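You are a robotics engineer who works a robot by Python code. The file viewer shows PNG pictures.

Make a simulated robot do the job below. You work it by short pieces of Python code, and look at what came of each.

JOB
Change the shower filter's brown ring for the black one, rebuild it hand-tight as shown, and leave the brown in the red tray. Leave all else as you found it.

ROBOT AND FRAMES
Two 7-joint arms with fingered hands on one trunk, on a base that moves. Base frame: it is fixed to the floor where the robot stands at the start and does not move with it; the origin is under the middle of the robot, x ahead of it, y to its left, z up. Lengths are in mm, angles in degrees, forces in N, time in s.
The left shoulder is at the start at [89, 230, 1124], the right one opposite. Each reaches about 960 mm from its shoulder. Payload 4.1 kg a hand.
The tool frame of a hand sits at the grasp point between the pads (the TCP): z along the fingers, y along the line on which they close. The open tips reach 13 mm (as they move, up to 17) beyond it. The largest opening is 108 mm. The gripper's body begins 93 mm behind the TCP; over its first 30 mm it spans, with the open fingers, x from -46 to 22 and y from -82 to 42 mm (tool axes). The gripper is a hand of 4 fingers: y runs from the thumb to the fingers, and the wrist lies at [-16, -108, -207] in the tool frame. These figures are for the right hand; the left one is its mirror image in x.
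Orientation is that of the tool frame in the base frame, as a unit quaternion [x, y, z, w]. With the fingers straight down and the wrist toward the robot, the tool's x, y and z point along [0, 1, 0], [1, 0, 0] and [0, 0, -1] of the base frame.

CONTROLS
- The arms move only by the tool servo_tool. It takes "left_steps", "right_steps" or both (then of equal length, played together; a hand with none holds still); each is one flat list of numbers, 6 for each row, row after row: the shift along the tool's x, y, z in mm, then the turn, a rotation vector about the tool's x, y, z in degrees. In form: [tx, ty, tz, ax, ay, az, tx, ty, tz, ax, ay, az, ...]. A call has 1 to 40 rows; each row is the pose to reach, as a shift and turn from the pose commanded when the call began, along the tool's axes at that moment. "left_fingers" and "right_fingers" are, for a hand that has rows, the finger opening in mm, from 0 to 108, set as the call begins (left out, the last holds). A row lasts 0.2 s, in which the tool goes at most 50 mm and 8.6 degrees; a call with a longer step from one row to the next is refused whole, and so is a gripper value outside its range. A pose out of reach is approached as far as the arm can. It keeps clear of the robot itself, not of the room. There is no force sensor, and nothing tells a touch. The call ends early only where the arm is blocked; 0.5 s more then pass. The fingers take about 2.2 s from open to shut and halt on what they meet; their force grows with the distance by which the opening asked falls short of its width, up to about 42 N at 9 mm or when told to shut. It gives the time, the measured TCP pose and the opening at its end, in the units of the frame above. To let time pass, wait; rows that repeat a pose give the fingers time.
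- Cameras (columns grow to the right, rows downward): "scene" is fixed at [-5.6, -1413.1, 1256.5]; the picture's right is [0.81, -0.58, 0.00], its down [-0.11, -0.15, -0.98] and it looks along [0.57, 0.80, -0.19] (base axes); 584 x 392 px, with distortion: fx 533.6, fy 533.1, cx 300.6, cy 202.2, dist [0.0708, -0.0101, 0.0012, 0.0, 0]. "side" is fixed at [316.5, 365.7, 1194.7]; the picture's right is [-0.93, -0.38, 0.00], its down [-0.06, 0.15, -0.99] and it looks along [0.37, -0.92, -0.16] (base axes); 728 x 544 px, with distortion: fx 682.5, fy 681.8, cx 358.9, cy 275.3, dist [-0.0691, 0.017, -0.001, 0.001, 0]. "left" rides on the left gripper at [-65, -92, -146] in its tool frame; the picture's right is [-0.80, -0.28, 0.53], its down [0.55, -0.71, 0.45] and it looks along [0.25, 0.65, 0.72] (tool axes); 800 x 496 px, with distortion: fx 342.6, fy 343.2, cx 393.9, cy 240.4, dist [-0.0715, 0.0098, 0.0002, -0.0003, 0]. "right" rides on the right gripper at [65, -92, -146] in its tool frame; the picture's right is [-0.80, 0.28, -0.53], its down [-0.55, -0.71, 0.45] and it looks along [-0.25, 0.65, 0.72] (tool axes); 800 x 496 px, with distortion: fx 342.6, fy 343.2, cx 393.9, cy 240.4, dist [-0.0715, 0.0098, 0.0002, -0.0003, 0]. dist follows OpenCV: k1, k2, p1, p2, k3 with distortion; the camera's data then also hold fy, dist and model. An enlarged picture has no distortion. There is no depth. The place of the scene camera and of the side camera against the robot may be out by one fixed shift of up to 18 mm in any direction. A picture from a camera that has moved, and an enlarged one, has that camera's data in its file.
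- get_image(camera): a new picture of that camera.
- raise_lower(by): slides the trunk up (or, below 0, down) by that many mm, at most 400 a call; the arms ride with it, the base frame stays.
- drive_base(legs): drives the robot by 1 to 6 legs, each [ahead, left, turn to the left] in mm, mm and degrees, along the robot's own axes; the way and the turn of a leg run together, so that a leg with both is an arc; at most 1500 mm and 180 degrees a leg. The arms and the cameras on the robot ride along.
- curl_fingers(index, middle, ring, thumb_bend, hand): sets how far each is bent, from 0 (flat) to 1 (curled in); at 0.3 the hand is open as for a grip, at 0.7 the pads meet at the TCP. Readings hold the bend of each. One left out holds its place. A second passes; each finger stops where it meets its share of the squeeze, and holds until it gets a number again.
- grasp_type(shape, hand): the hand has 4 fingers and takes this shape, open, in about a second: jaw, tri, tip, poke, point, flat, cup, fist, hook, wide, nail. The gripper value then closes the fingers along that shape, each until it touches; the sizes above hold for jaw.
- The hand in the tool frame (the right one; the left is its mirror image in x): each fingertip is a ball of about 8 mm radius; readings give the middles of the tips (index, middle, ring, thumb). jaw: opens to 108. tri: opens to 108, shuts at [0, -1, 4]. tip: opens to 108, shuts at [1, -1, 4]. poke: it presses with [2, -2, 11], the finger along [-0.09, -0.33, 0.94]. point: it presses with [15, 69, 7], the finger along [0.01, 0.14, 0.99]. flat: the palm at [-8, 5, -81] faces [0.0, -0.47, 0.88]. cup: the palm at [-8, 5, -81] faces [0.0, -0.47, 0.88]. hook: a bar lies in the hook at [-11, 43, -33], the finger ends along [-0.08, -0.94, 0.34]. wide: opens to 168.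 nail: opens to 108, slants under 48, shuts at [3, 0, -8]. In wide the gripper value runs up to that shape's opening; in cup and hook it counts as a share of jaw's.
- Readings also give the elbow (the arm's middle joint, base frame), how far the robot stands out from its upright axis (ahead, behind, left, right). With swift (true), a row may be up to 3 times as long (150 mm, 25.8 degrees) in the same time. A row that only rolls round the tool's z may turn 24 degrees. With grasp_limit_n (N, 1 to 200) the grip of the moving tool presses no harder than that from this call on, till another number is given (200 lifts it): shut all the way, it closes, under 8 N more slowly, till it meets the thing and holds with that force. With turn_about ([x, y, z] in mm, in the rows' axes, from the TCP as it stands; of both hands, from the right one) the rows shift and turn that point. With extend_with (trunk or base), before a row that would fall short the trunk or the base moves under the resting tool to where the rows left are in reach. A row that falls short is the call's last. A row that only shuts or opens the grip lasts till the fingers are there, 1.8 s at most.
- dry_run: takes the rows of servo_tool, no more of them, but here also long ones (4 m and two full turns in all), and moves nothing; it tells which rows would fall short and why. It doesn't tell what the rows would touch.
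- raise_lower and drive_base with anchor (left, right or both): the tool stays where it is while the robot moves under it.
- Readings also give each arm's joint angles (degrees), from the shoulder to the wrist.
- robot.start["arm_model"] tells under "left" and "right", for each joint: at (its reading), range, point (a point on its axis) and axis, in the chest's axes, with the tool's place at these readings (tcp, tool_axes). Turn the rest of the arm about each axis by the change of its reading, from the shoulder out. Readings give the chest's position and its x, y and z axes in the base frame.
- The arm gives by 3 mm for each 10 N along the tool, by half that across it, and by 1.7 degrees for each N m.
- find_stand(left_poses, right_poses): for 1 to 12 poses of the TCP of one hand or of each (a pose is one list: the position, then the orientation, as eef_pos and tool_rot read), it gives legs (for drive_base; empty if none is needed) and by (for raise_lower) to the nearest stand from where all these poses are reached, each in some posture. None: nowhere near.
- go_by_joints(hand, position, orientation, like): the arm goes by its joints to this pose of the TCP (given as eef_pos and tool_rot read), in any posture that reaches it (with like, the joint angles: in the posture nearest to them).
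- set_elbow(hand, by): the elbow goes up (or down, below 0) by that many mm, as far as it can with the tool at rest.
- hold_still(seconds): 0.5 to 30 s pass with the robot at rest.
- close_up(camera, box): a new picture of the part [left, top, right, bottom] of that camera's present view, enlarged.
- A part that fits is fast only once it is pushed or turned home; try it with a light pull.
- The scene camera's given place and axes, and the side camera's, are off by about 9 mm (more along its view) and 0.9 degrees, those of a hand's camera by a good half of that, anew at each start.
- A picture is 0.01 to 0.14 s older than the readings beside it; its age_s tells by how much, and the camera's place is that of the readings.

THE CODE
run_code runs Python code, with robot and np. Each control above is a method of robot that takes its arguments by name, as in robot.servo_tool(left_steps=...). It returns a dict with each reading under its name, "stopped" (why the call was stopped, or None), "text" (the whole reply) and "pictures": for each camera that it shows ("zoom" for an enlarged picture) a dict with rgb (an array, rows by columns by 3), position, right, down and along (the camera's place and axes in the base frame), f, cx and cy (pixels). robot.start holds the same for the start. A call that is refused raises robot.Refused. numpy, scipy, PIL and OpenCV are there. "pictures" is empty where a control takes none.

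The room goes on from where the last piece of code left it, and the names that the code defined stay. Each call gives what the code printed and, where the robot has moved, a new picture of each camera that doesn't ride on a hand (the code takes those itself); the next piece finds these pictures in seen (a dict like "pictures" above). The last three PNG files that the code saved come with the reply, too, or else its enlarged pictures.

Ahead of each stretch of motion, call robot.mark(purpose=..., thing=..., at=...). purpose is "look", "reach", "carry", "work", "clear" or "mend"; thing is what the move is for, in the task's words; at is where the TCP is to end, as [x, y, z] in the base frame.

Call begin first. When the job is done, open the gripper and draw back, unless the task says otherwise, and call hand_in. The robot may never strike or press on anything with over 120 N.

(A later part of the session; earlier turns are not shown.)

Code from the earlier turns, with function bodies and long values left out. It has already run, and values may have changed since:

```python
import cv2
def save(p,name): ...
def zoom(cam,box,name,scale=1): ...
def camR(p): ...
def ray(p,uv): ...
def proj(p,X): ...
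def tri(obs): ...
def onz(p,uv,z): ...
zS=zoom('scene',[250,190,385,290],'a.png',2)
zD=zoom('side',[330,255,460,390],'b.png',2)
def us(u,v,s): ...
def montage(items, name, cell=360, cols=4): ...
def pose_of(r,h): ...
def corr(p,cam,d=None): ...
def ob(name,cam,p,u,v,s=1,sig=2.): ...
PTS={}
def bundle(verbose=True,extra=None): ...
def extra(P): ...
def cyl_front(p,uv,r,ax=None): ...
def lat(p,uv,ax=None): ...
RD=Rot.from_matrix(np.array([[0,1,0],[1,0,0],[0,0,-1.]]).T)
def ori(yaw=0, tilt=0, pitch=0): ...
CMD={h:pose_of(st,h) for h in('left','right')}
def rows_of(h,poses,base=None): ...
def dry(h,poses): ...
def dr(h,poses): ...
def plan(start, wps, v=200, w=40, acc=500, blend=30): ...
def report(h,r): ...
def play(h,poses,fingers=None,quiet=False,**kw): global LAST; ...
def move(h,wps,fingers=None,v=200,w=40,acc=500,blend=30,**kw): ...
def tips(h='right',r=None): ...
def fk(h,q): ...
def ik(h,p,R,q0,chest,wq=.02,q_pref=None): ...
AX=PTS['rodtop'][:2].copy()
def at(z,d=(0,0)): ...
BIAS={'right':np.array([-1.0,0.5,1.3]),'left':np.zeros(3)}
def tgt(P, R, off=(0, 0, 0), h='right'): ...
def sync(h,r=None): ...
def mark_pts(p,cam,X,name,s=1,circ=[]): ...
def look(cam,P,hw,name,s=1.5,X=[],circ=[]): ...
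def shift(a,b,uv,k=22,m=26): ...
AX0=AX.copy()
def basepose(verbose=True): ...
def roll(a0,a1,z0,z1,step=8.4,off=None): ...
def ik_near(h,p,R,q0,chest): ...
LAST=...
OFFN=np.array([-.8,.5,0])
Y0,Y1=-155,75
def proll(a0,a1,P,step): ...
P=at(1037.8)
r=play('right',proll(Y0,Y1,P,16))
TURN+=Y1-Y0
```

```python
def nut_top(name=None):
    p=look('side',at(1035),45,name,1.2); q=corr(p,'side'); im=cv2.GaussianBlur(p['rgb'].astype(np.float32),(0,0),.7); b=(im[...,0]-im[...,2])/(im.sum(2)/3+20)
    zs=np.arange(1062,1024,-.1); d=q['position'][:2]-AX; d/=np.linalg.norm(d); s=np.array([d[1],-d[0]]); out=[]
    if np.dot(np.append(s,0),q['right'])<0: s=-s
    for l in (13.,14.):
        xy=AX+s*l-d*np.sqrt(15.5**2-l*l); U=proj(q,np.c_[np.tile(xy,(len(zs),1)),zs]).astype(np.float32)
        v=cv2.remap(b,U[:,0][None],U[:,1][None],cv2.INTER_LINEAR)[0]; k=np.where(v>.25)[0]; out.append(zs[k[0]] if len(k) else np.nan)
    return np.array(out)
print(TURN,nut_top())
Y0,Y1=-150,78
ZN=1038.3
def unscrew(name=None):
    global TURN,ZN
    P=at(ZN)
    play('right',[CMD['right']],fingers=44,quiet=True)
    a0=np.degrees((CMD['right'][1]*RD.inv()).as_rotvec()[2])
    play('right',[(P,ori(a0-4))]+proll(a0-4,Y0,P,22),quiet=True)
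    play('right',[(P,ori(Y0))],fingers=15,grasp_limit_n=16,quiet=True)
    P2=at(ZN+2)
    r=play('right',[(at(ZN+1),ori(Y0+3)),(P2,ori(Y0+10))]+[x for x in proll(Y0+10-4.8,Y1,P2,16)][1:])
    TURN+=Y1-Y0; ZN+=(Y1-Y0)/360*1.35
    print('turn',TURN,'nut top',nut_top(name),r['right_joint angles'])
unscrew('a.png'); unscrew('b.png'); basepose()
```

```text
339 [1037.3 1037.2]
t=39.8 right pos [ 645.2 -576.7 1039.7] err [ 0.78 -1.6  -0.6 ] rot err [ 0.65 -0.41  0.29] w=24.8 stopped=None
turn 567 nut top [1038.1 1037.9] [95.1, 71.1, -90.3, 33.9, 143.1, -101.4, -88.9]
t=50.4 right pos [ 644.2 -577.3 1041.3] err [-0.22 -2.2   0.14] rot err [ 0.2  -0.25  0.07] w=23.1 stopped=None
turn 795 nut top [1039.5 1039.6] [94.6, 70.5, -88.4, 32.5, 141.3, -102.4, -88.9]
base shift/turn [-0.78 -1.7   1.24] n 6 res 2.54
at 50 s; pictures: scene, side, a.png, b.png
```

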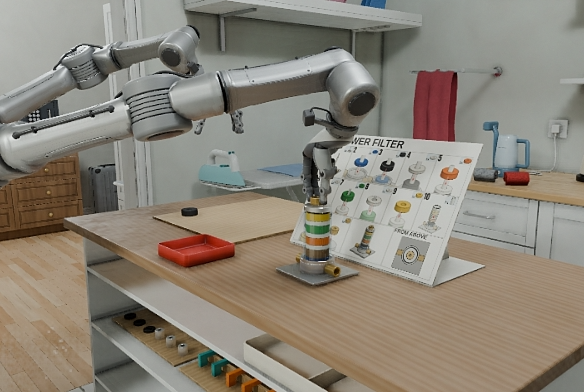

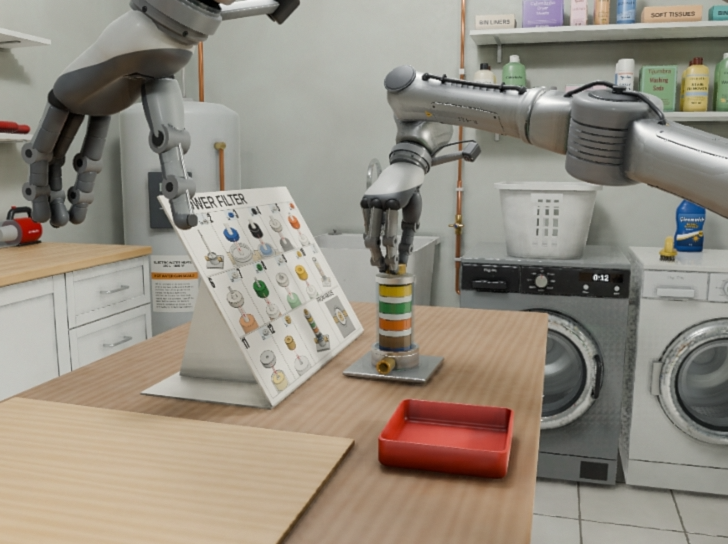

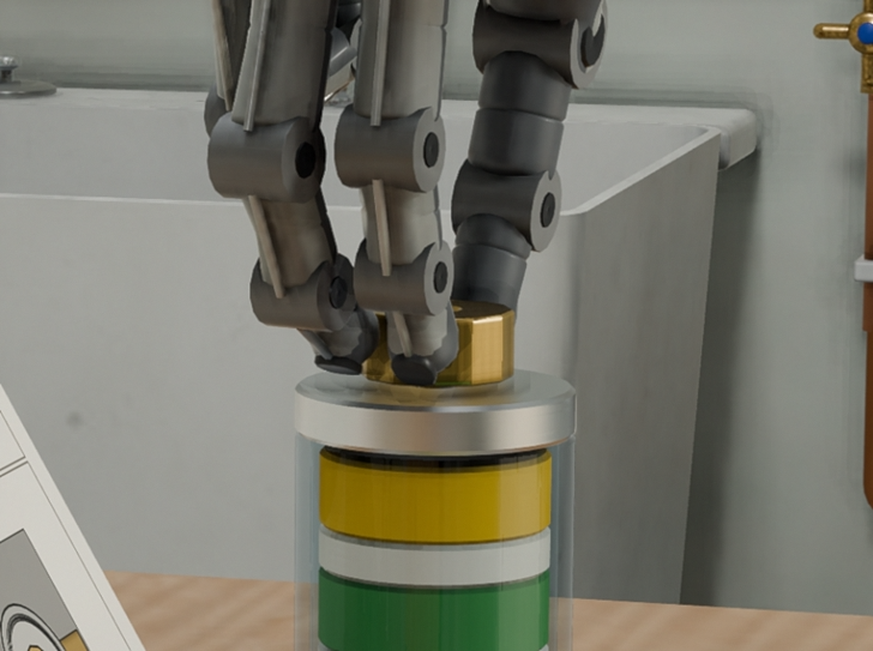

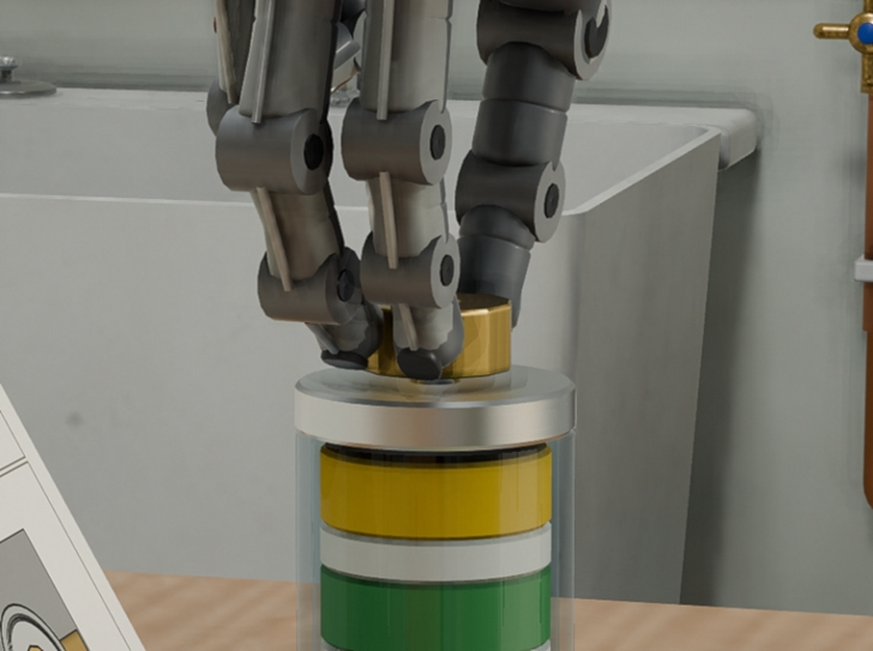

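```python
a=zoom('scene',[250,190,385,290],'a.png',2); b=zoom('side',[330,255,460,390],'b.png',1.6)
for ref,new,cam,ks in((zS,a,'scene',['pl_nl','pl_nr','pl_fr']),(zD,b,'side',['pl_nl','pl_nr','pl_fl'])):
    for k in ks: print(cam,k,shift(ref,new,proj(corr(ref,cam),PTS[k])[0],14))
z1b=look('right',at(1030),45,'c.png',1.2,[PTS['rodtop']])
```

```text
scene pl_nl (array([-0.03,  0.9 ], dtype=float32), 0.9093348383903503)
scene pl_nr (array([ 3.73, -0.32], dtype=float32), 0.9695674180984497)
scene pl_fr (array([0.42, 0.11], dtype=float32), 0.9972543716430664)
side pl_nl (array([ 8.31, -4.36], dtype=float32), 0.986961305141449)
side pl_nr (array([ 0.79, -4.61], dtype=float32), 0.9803687334060669)
side pl_fl (array([5.71, 0.78], dtype=float32), 0.9892629384994507)
at 50 s; pictures: a.png, b.png, c.png
```

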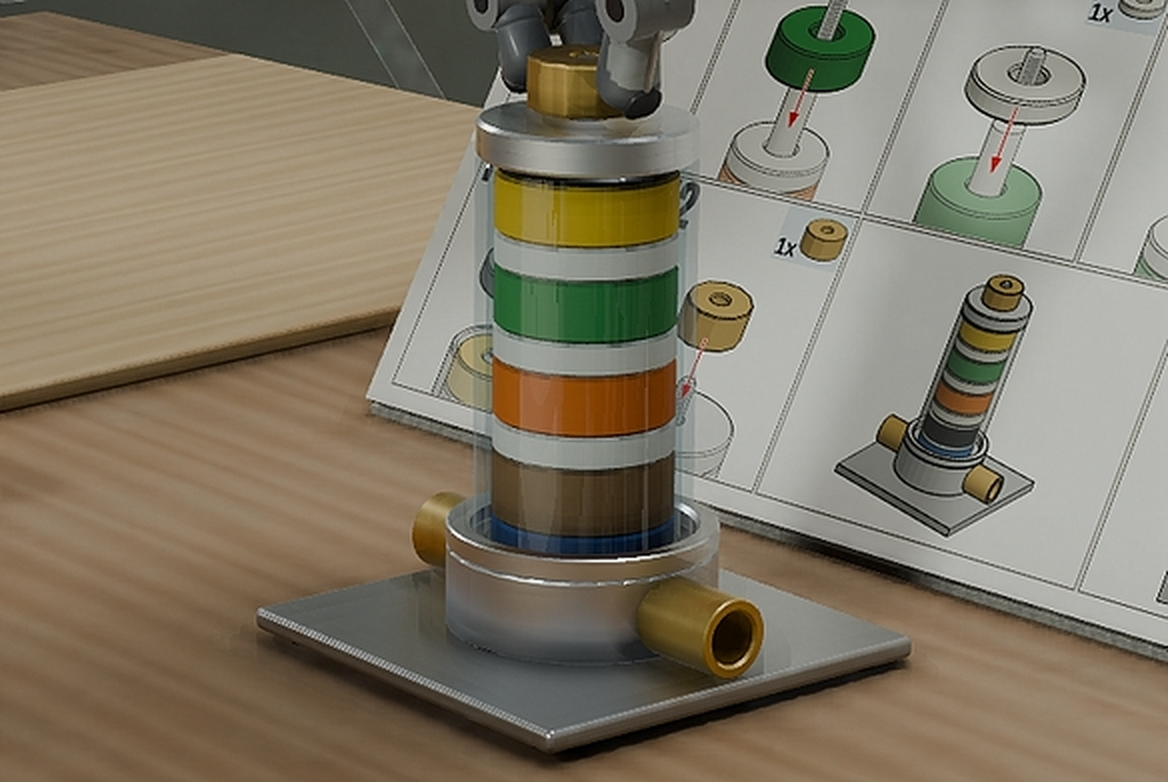

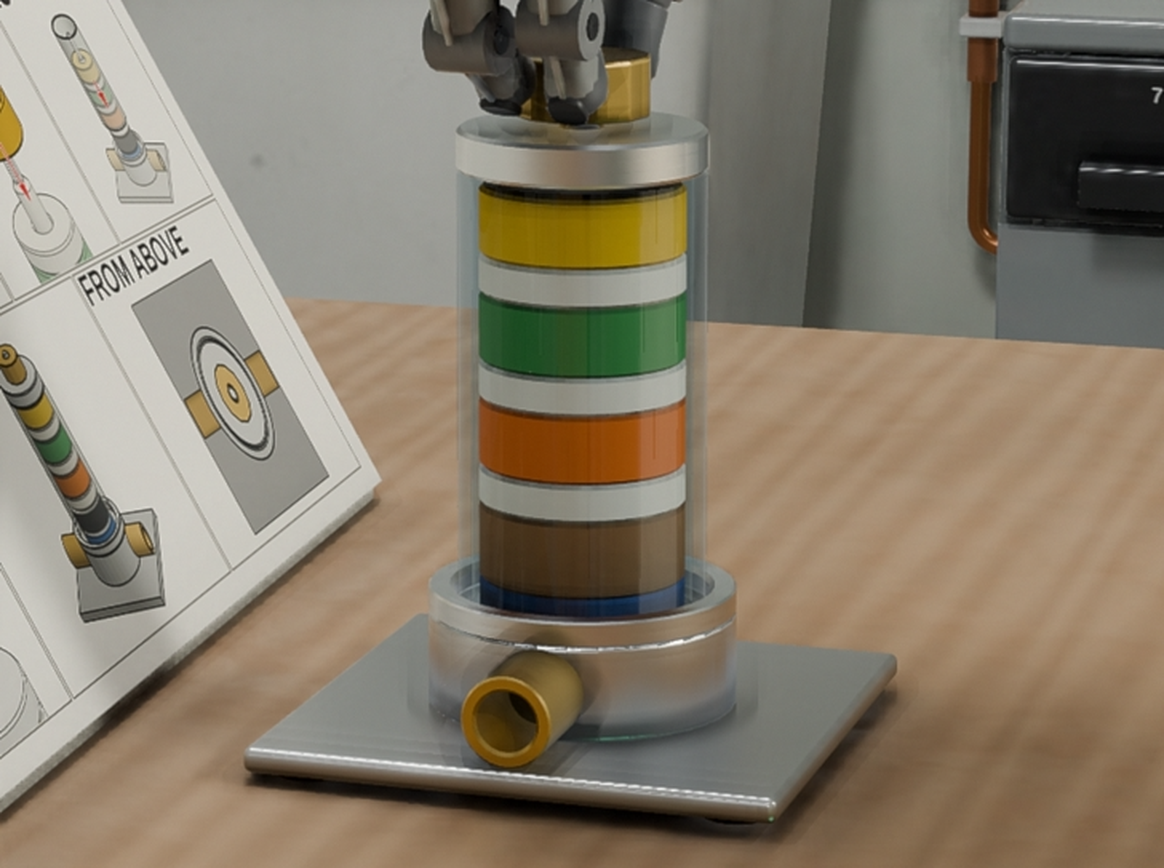

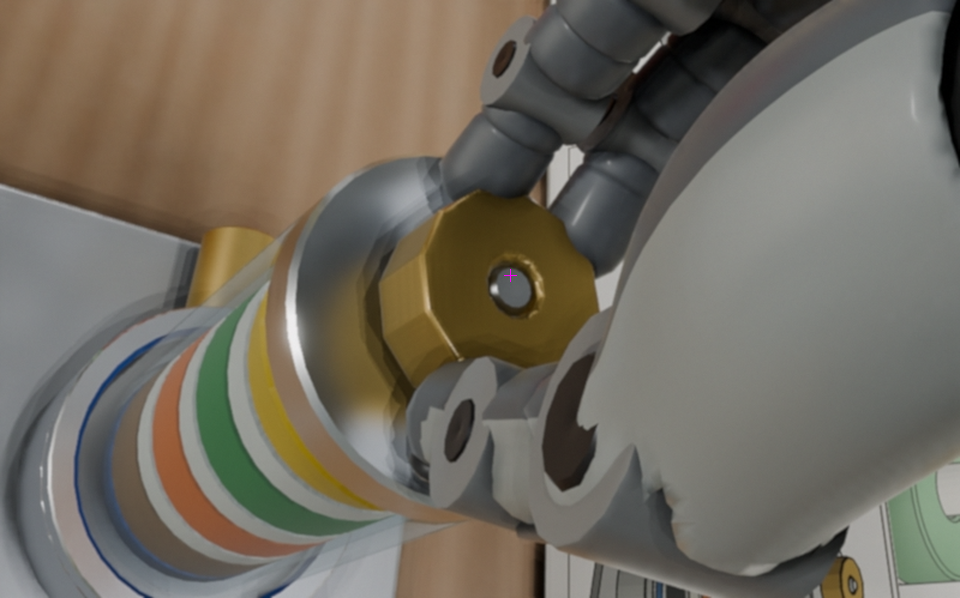

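```python
def upd_ax(verbose=True):
    global AX
    b=basepose(verbose)
    if b is not None: AX=AX0+b[:2]
    return b
def yaw_of(R): return np.degrees((R*RD.inv()).as_rotvec()[2])
play('right',[(CMD['right'][0]-[0,0,1.5],CMD['right'][1])],quiet=True)
def unscrew(name=None,follow=.7):
    global TURN,ZN
    play('right',[CMD['right']],fingers=44,quiet=True)
    b=upd_ax(False); h=nut_top().mean()
    P=at(ZN); a0=yaw_of(CMD['right'][1])
    play('right',[(P,ori(a0-4))]+proll(a0-4,Y0,P,22),quiet=True)
    play('right',[(P,ori(Y0))],fingers=15,grasp_limit_n=14,quiet=True)
    P2=at(ZN+follow)
    r=play('right',[(at(ZN+follow/2),ori(Y0+3)),(P2,ori(Y0+10))]+proll(Y0+10-4.8,Y1,P2,16)[1:],quiet=True)
    TURN+=Y1-Y0; ZN+=(Y1-Y0)/360*1.25
    h2=nut_top(name).mean()
    print('t',r['t'],'base',b,'top before',round(h,2),'turn',TURN,'after',round(h2,2),'err',np.array(r['right_eef_pos'])-CMD['right'][0],r['right_grip_width'])
    return h,h2
unscrew('a.png'); unscrew('b.png'); basepose()
```

```text
t 63.0 base [-0.98 -1.39  1.14] top before 1038.8 turn 1023 after 1039.7 err [-0.24 -1.71  0.39] 25.1
t 74.5 base [-0.97 -1.38  1.15] top before 1039.7 turn 1251 after 1040.3 err [-0.35 -2.21 -0.  ] 25.2
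base shift/turn [-0.99 -1.39  1.15] n 6 res 0.94
at 75 s; pictures: scene, side, a.png, b.png
```

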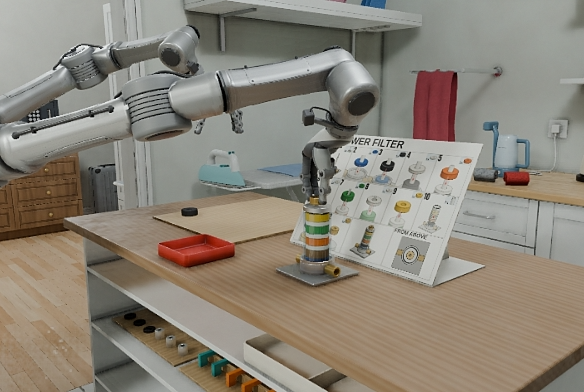

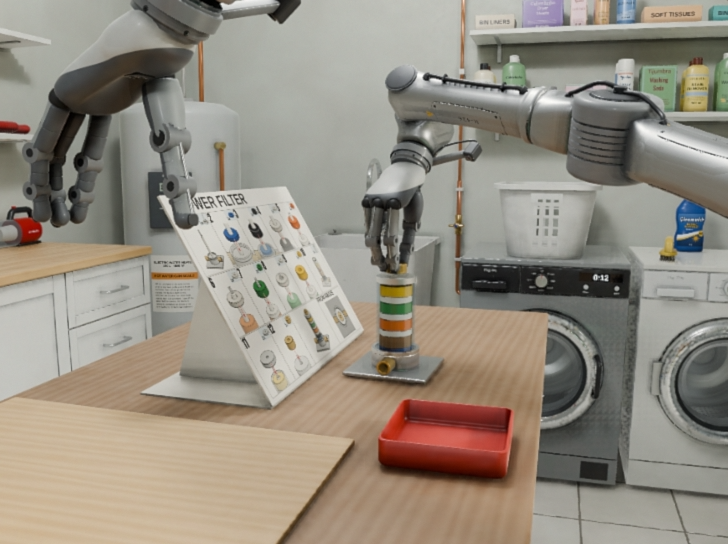

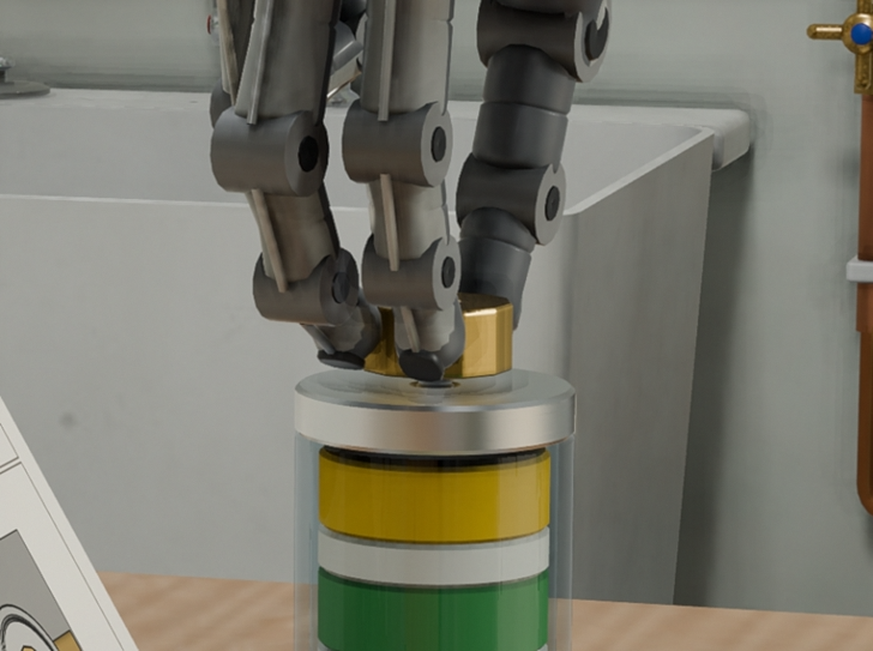

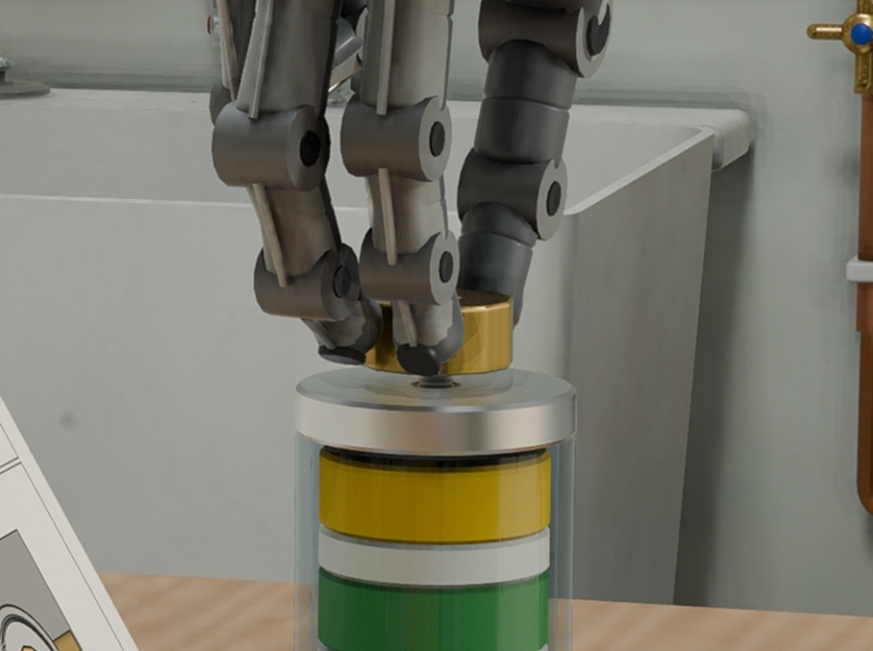

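```python
prev=1040.3
for i in range(5):
    h,h2=unscrew('a.png')
    if h2-h<.35 or abs(h-prev)>.45 or h2-h>1.3: print('change'); break
    prev=h2
basepose()
z1b=look('right',at(1035),45,'c.png',1.2)
```

```text
t 86.3 base [-0.97 -1.39  1.16] top before 1040.35 turn 1479 after 1041.25 err [-0.75 -1.71  1.41] 24.6
t 98.0 base [-1.01 -1.42  1.2 ] top before 1041.25 turn 1707 after 1043.3 err [-0.4  -1.07 -0.09] 21.7
change
base shift/turn [-1.   -1.42  1.21] n 6 res 0.85
at 98 s; pictures: scene, side, a.png, c.png
```

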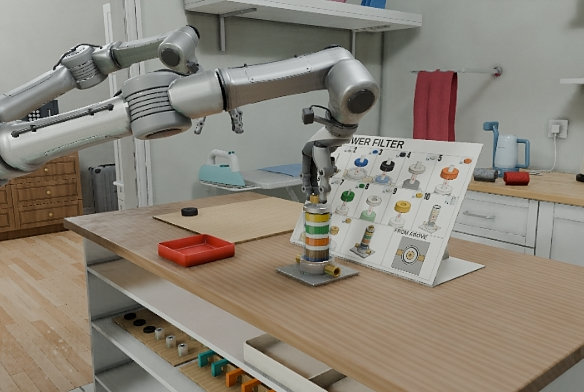

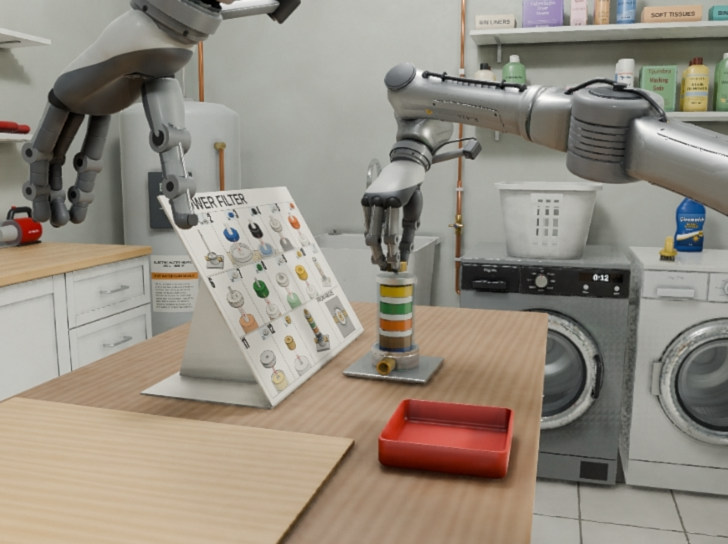

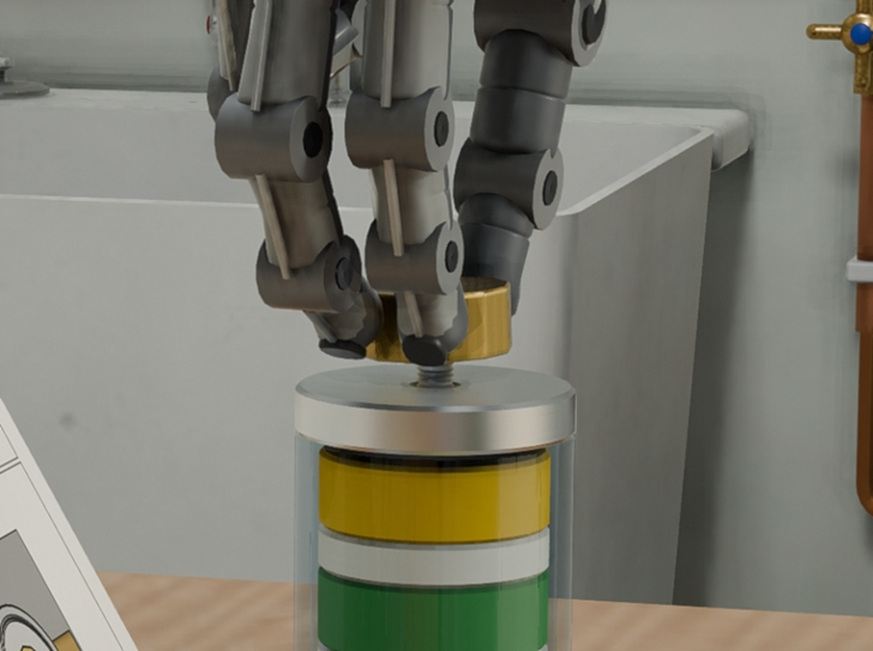

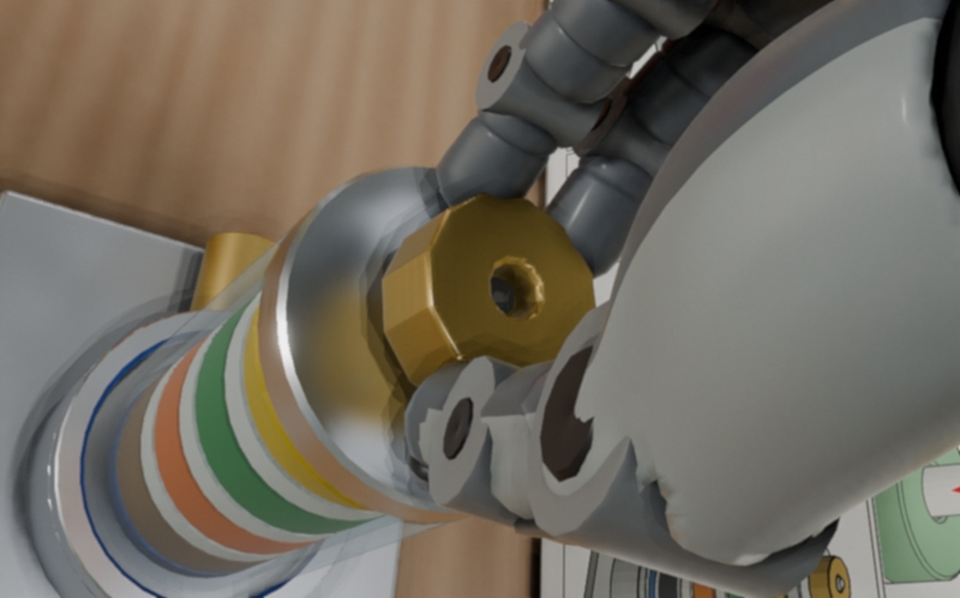

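```python
robot.mark(purpose='carry',thing='brass nut',at=[540,-690,893])
r=play('right',[(CMD['right'][0]+[0,0,z],CMD['right'][1]) for z in (1.2,3)])
print(nut_top('a.png')); basepose(); print(r['right_fingertips'])
```

```text
t=98.9 right pos [ 643.7 -577.6 1045.8] err [ 0.3  -1.07 -0.29] rot err [-0.24 -0.09  0.29] w=21.8 stopped=None
[1044.1 1044.2]
base shift/turn [-0.97 -1.43  1.22] n 6 res 0.83
[[10.2, 19.0, 3.8], [-10.0, 18.5, 5.0], [-28.0, -4.8, -70.7], [-0.5, -20.5, 2.7]]
at 99 s; pictures: scene, side, a.png
```

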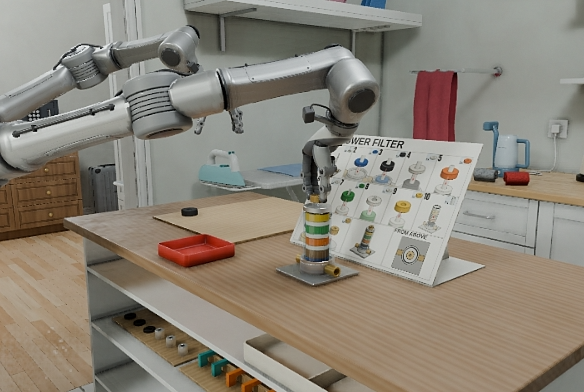

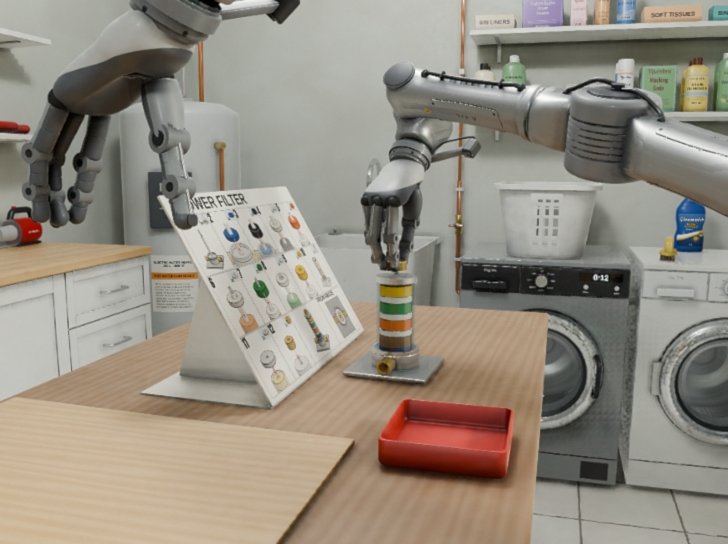

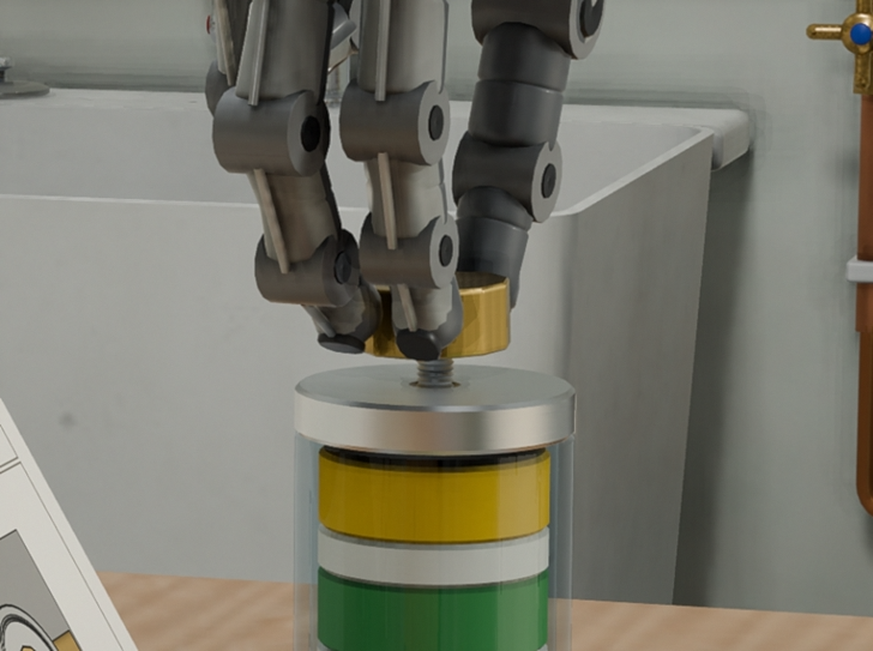

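```python
r=play('right',[(CMD['right'][0]+[0,0,z],CMD['right'][1]) for z in (1.5,3.2,5)])
print(nut_top('a.png')); basepose(); print(r['right_fingertips'])
z3=look('scene',at(1035),45,'c.png',1.5)
```

```text
t=100.0 right pos [ 644.1 -577.9 1050.7] err [ 0.7  -1.37 -0.39] rot err [-0.14 -0.22  0.29] w=21.8 stopped=None
[1049.4 1049.5]
base shift/turn [-1.   -1.41  1.22] n 6 res 0.94
[[10.2, 19.0, 3.8], [-10.3, 20.0, 5.0], [-28.0, -4.8, -70.7], [-0.5, -20.5, 2.7]]
at 100 s; pictures: scene, side, a.png, c.png
```

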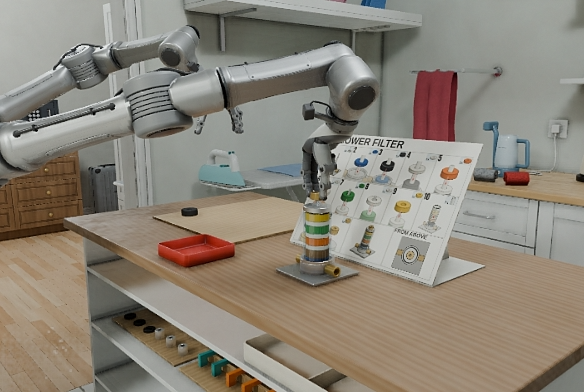

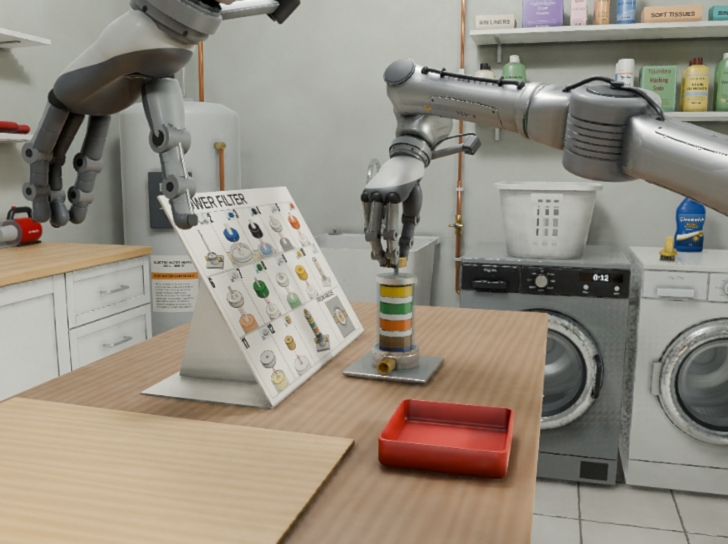

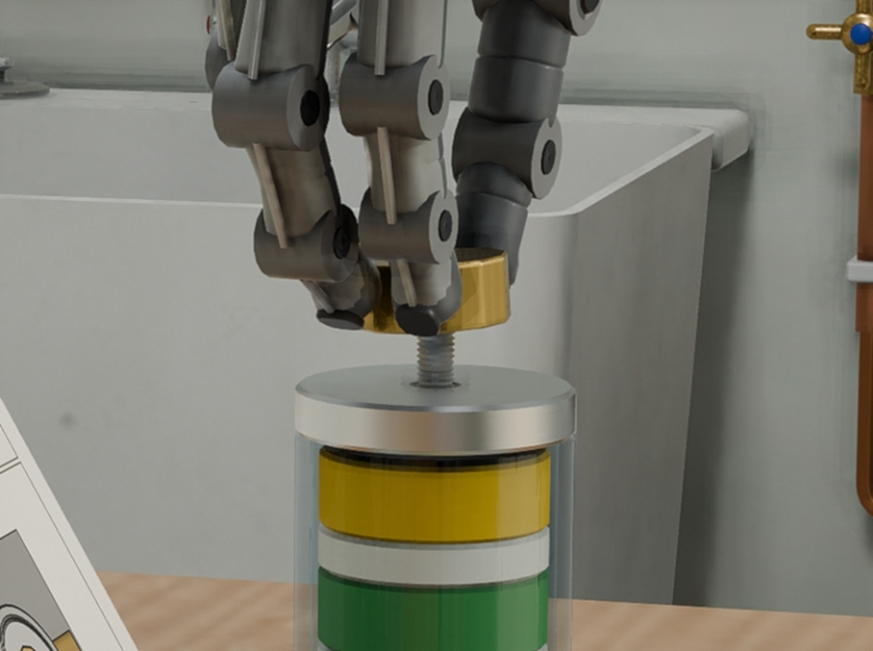

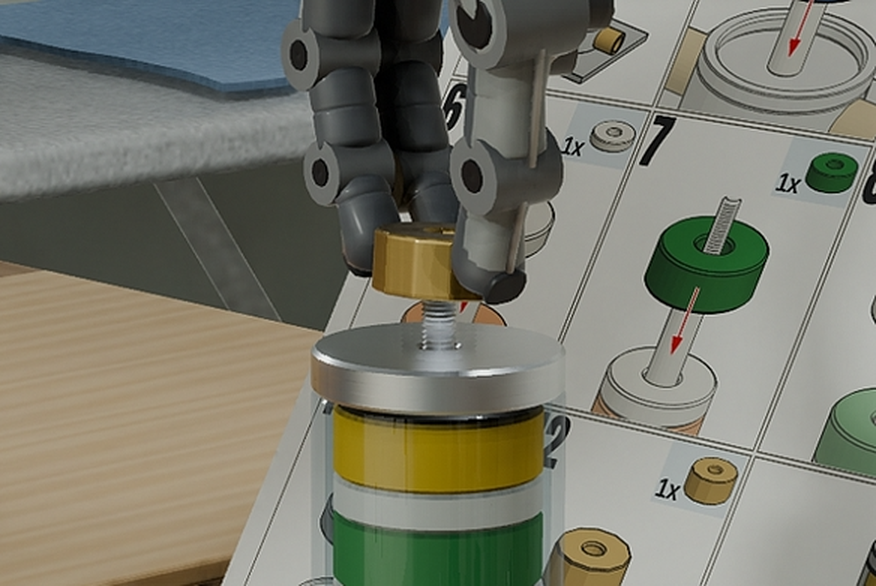

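```python
PN=np.array([520.,-470])
def P3(xy,z): return np.array([xy[0],xy[1],z],float)
robot.mark(purpose='carry',thing='brass nut',at=[520,-470,894])
path=plan(CMD['right'],[(at(1072),ori(78),40),(P3(PN+[20,-15],1055),ori(25)),(P3(PN,990),ori(0)),(P3(PN,905),ori(0)),(P3(PN,895.5),ori(0),30)],blend=[10,35,20,3])
s=dr('right',path); print(len(path),s)
assert s=='ok'
r=play('right',path); print(r['right_joint angles'])
z1=look('right',P3(PN,885),45,'a.png',1.2); z3=look('scene',P3(PN,890),45,'b.png',1.5,circ=[(P3(PN,878),15.7)]); z2=look('side',P3(PN,890),45,'c.png',1.2,circ=[(P3(PN,878),15.7)])
```

```text
17 ok
t=103.9 right pos [ 520.1 -470.1  894.7] err [ 0.1 -0.1 -0.8] rot err [0.16 0.32 0.  ] w=21.8 stopped=None
[87.1, 109.4, -107.8, 132.0, 54.5, -38.1, 60.0]
at 104 s; pictures: scene, side, a.png, b.png, c.png
```

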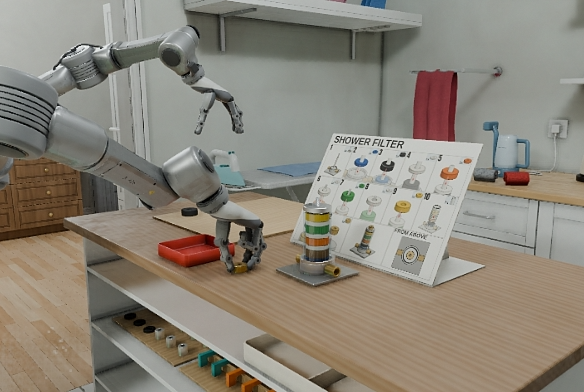

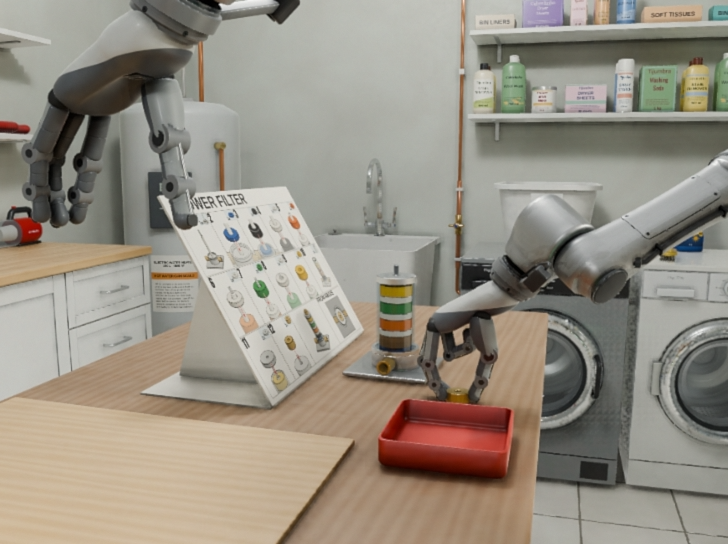

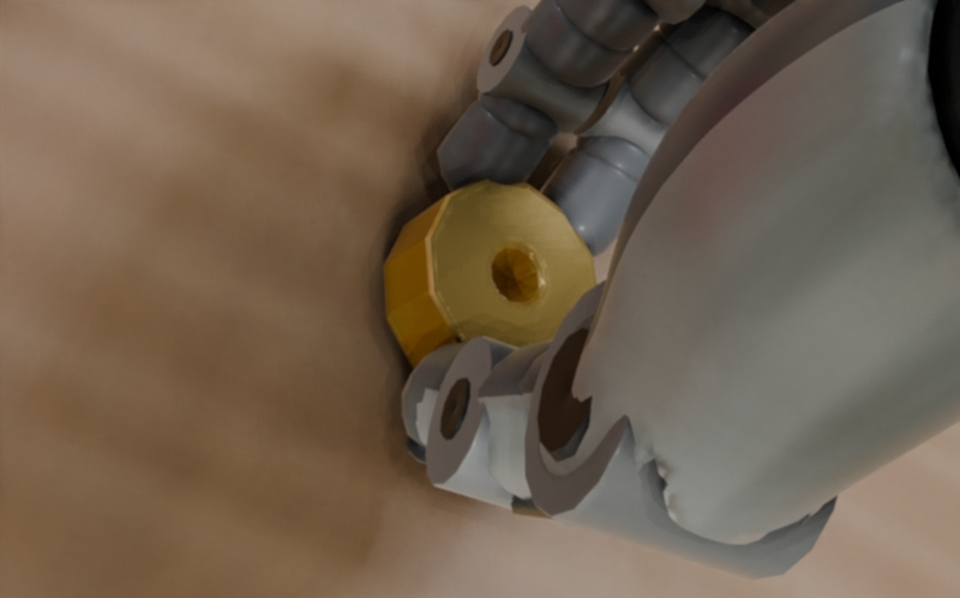

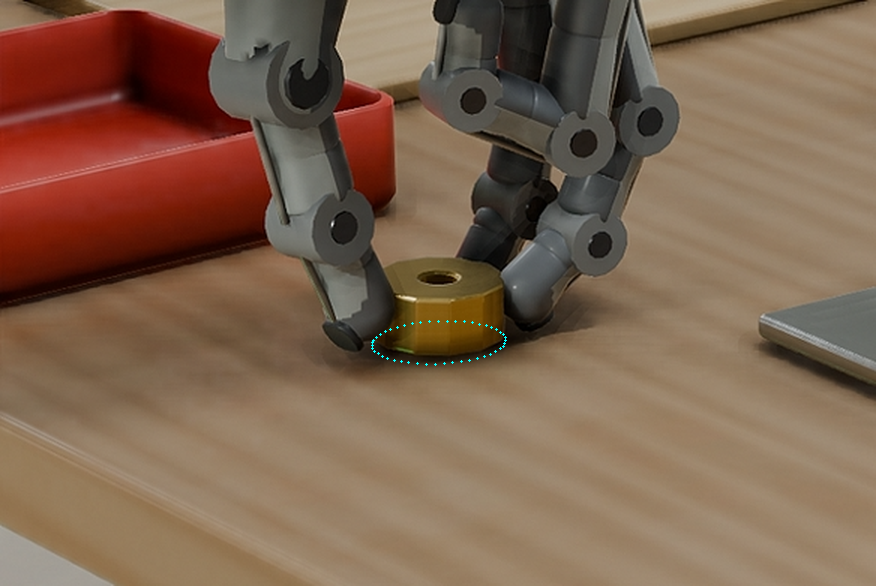

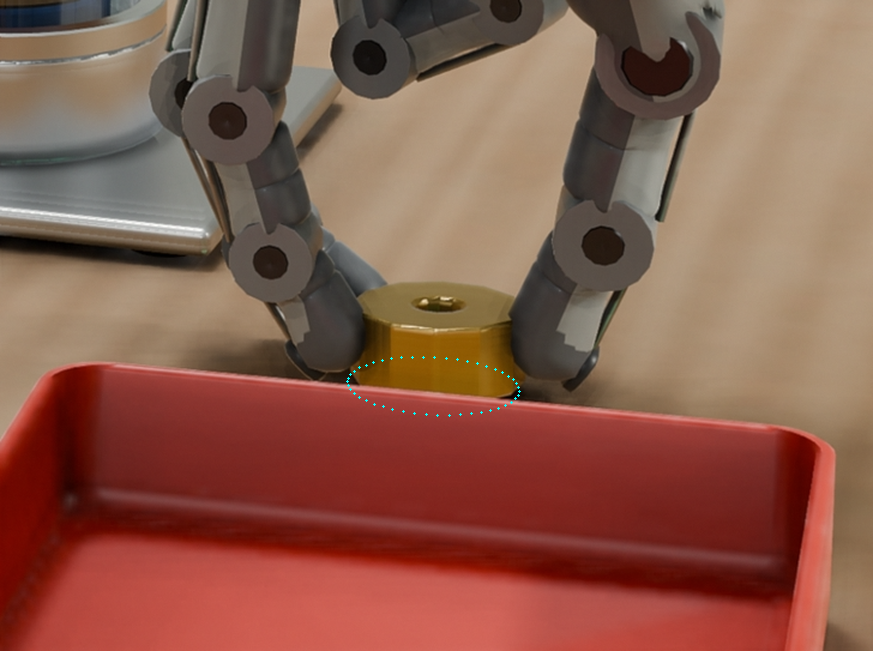

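```python
play('right',[(P3(PN,893.2),ori(0))],quiet=True)
robot.mark(purpose='clear',thing='brass nut',at=[520,-470,930])
play('right',[CMD['right']],fingers=46,quiet=True)
upd_ax()
robot.mark(purpose='reach',thing='lid',at=[643,-576,1024])
OFFL=np.array([-2,0,0.])
path=plan(CMD['right'],[(P3(PN,960),ori(0)),(P3(PN+[25,-20],1065),ori(-5)),tgt(at(1072),ori(-15),OFFL),tgt(at(1024),ori(-15),OFFL)+(70,)],blend=[25,35,22])
s=dr('right',path); print(len(path),s); assert s=='ok'
r=play('right',path,fingers=76); print(r['right_joint angles'],r['right_elbow'],r['right_fingertips'])
X=list(tips()[[0,1,3]]); print(np.array(X))
z2=look('side',at(1020),50,'a.png',1.5,X); z3=look('scene',at(1020),50,'b.png',1.5,X); z1=look('scene',P3(PN,890),45,'c.png',1.5,circ=[(P3(PN,878),15.7),(P3(PN,892),15.7)])
```

```text
base shift/turn [-1.05 -1.46  1.17] n 4 res 0.18
13 ok
t=110.0 right pos [ 642.3 -575.2 1023.7] err [-1.59 -0.56 -0.3 ] rot err [0.27 0.21 0.05] w=77.4 stopped=None
[101.6, 97.3, -102.6, 100.3, 83.5, -53.2, 43.3] [186.6, -583.1, 1241.0] [[9.0, 45.1, 4.7], [-10.2, 46.0, 3.3], [-27.6, -7.3, -60.5], [-4.3, -45.9, 3.2]]
[[ 688.18 -578.12 1018.82]
 [ 684.1  -596.91 1020.14]
 [ 596.83 -567.5  1020.7 ]]
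at 110 s; pictures: scene, side, a.png, b.png, c.png
```

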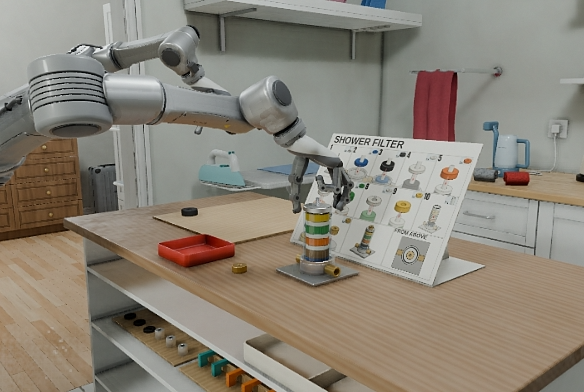

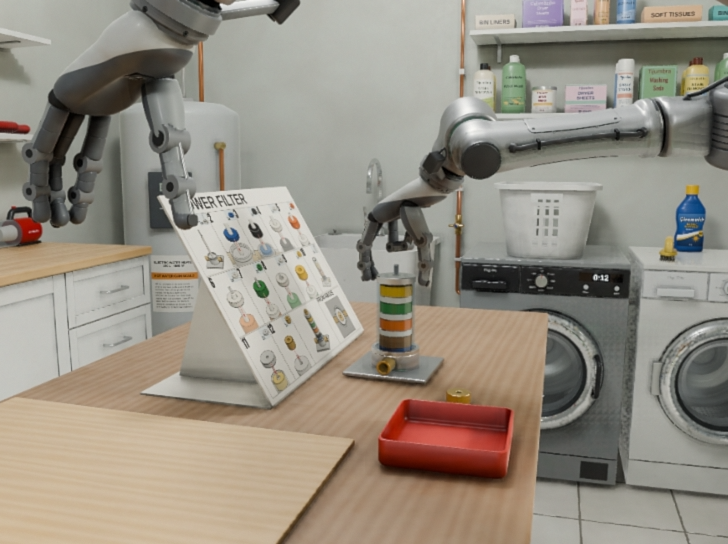

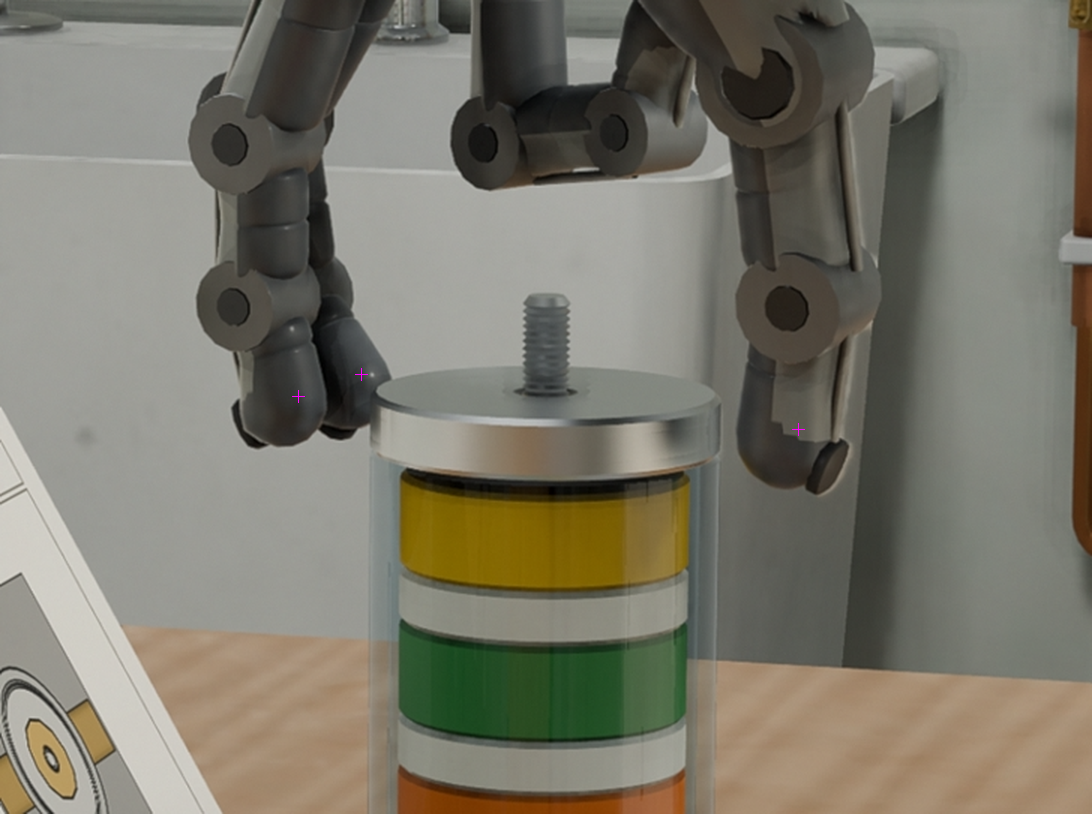

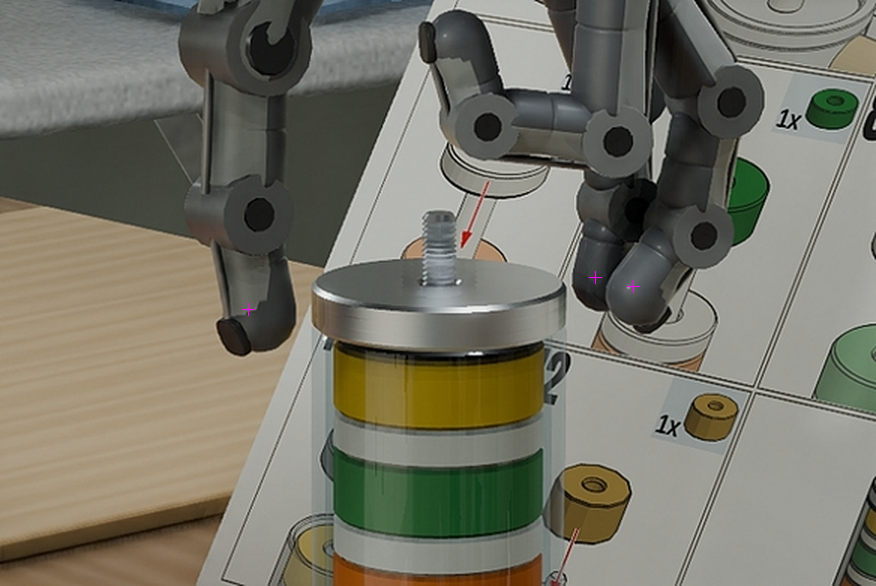

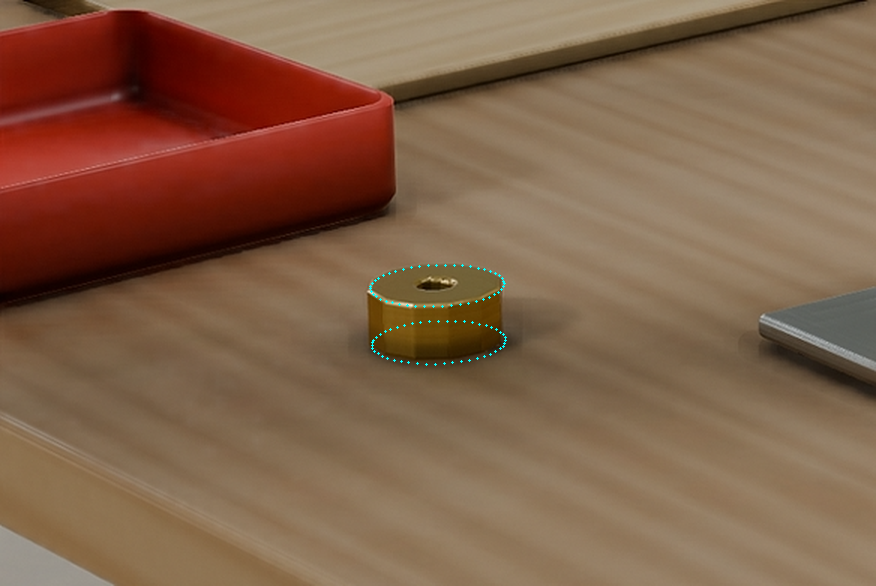

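```python
r=play('right',[CMD['right']],fingers=30,grasp_limit_n=8); print(r['right_fingertips'])
robot.mark(purpose='carry',thing='lid',at=[520,-470,902])
r=move('right',[tgt(at(1032),ori(-15),OFFL)],v=15); print(r['right_fingertips']); basepose()
z2=look('side',at(1020),50,'a.png',1.5); z3=look('scene',at(1020),50,'b.png',1.5)
```

```text
t=111.5 right pos [ 643.3 -575.1 1022.4] err [-0.59 -0.46 -1.6 ] rot err [0.27 0.21 0.05] w=50.9 stopped=None
[[9.5, 32.2, 2.9], [-9.8, 32.4, 3.9], [-26.6, -7.2, -65.2], [-3.3, -35.4, 2.9]]
t=113.3 right pos [ 644.2 -575.1 1030.1] err [ 0.31 -0.46 -1.9 ] rot err [0.27 0.21 0.05] w=49.2 stopped=None
[[9.0, 32.2, 5.6], [-9.8, 32.4, 3.9], [-26.9, -3.9, -71.3], [-3.3, -35.4, 2.9]]
base shift/turn [-1.06 -1.21  1.26] n 6 res 0.55
at 113 s; pictures: scene, side, a.png, b.png
```

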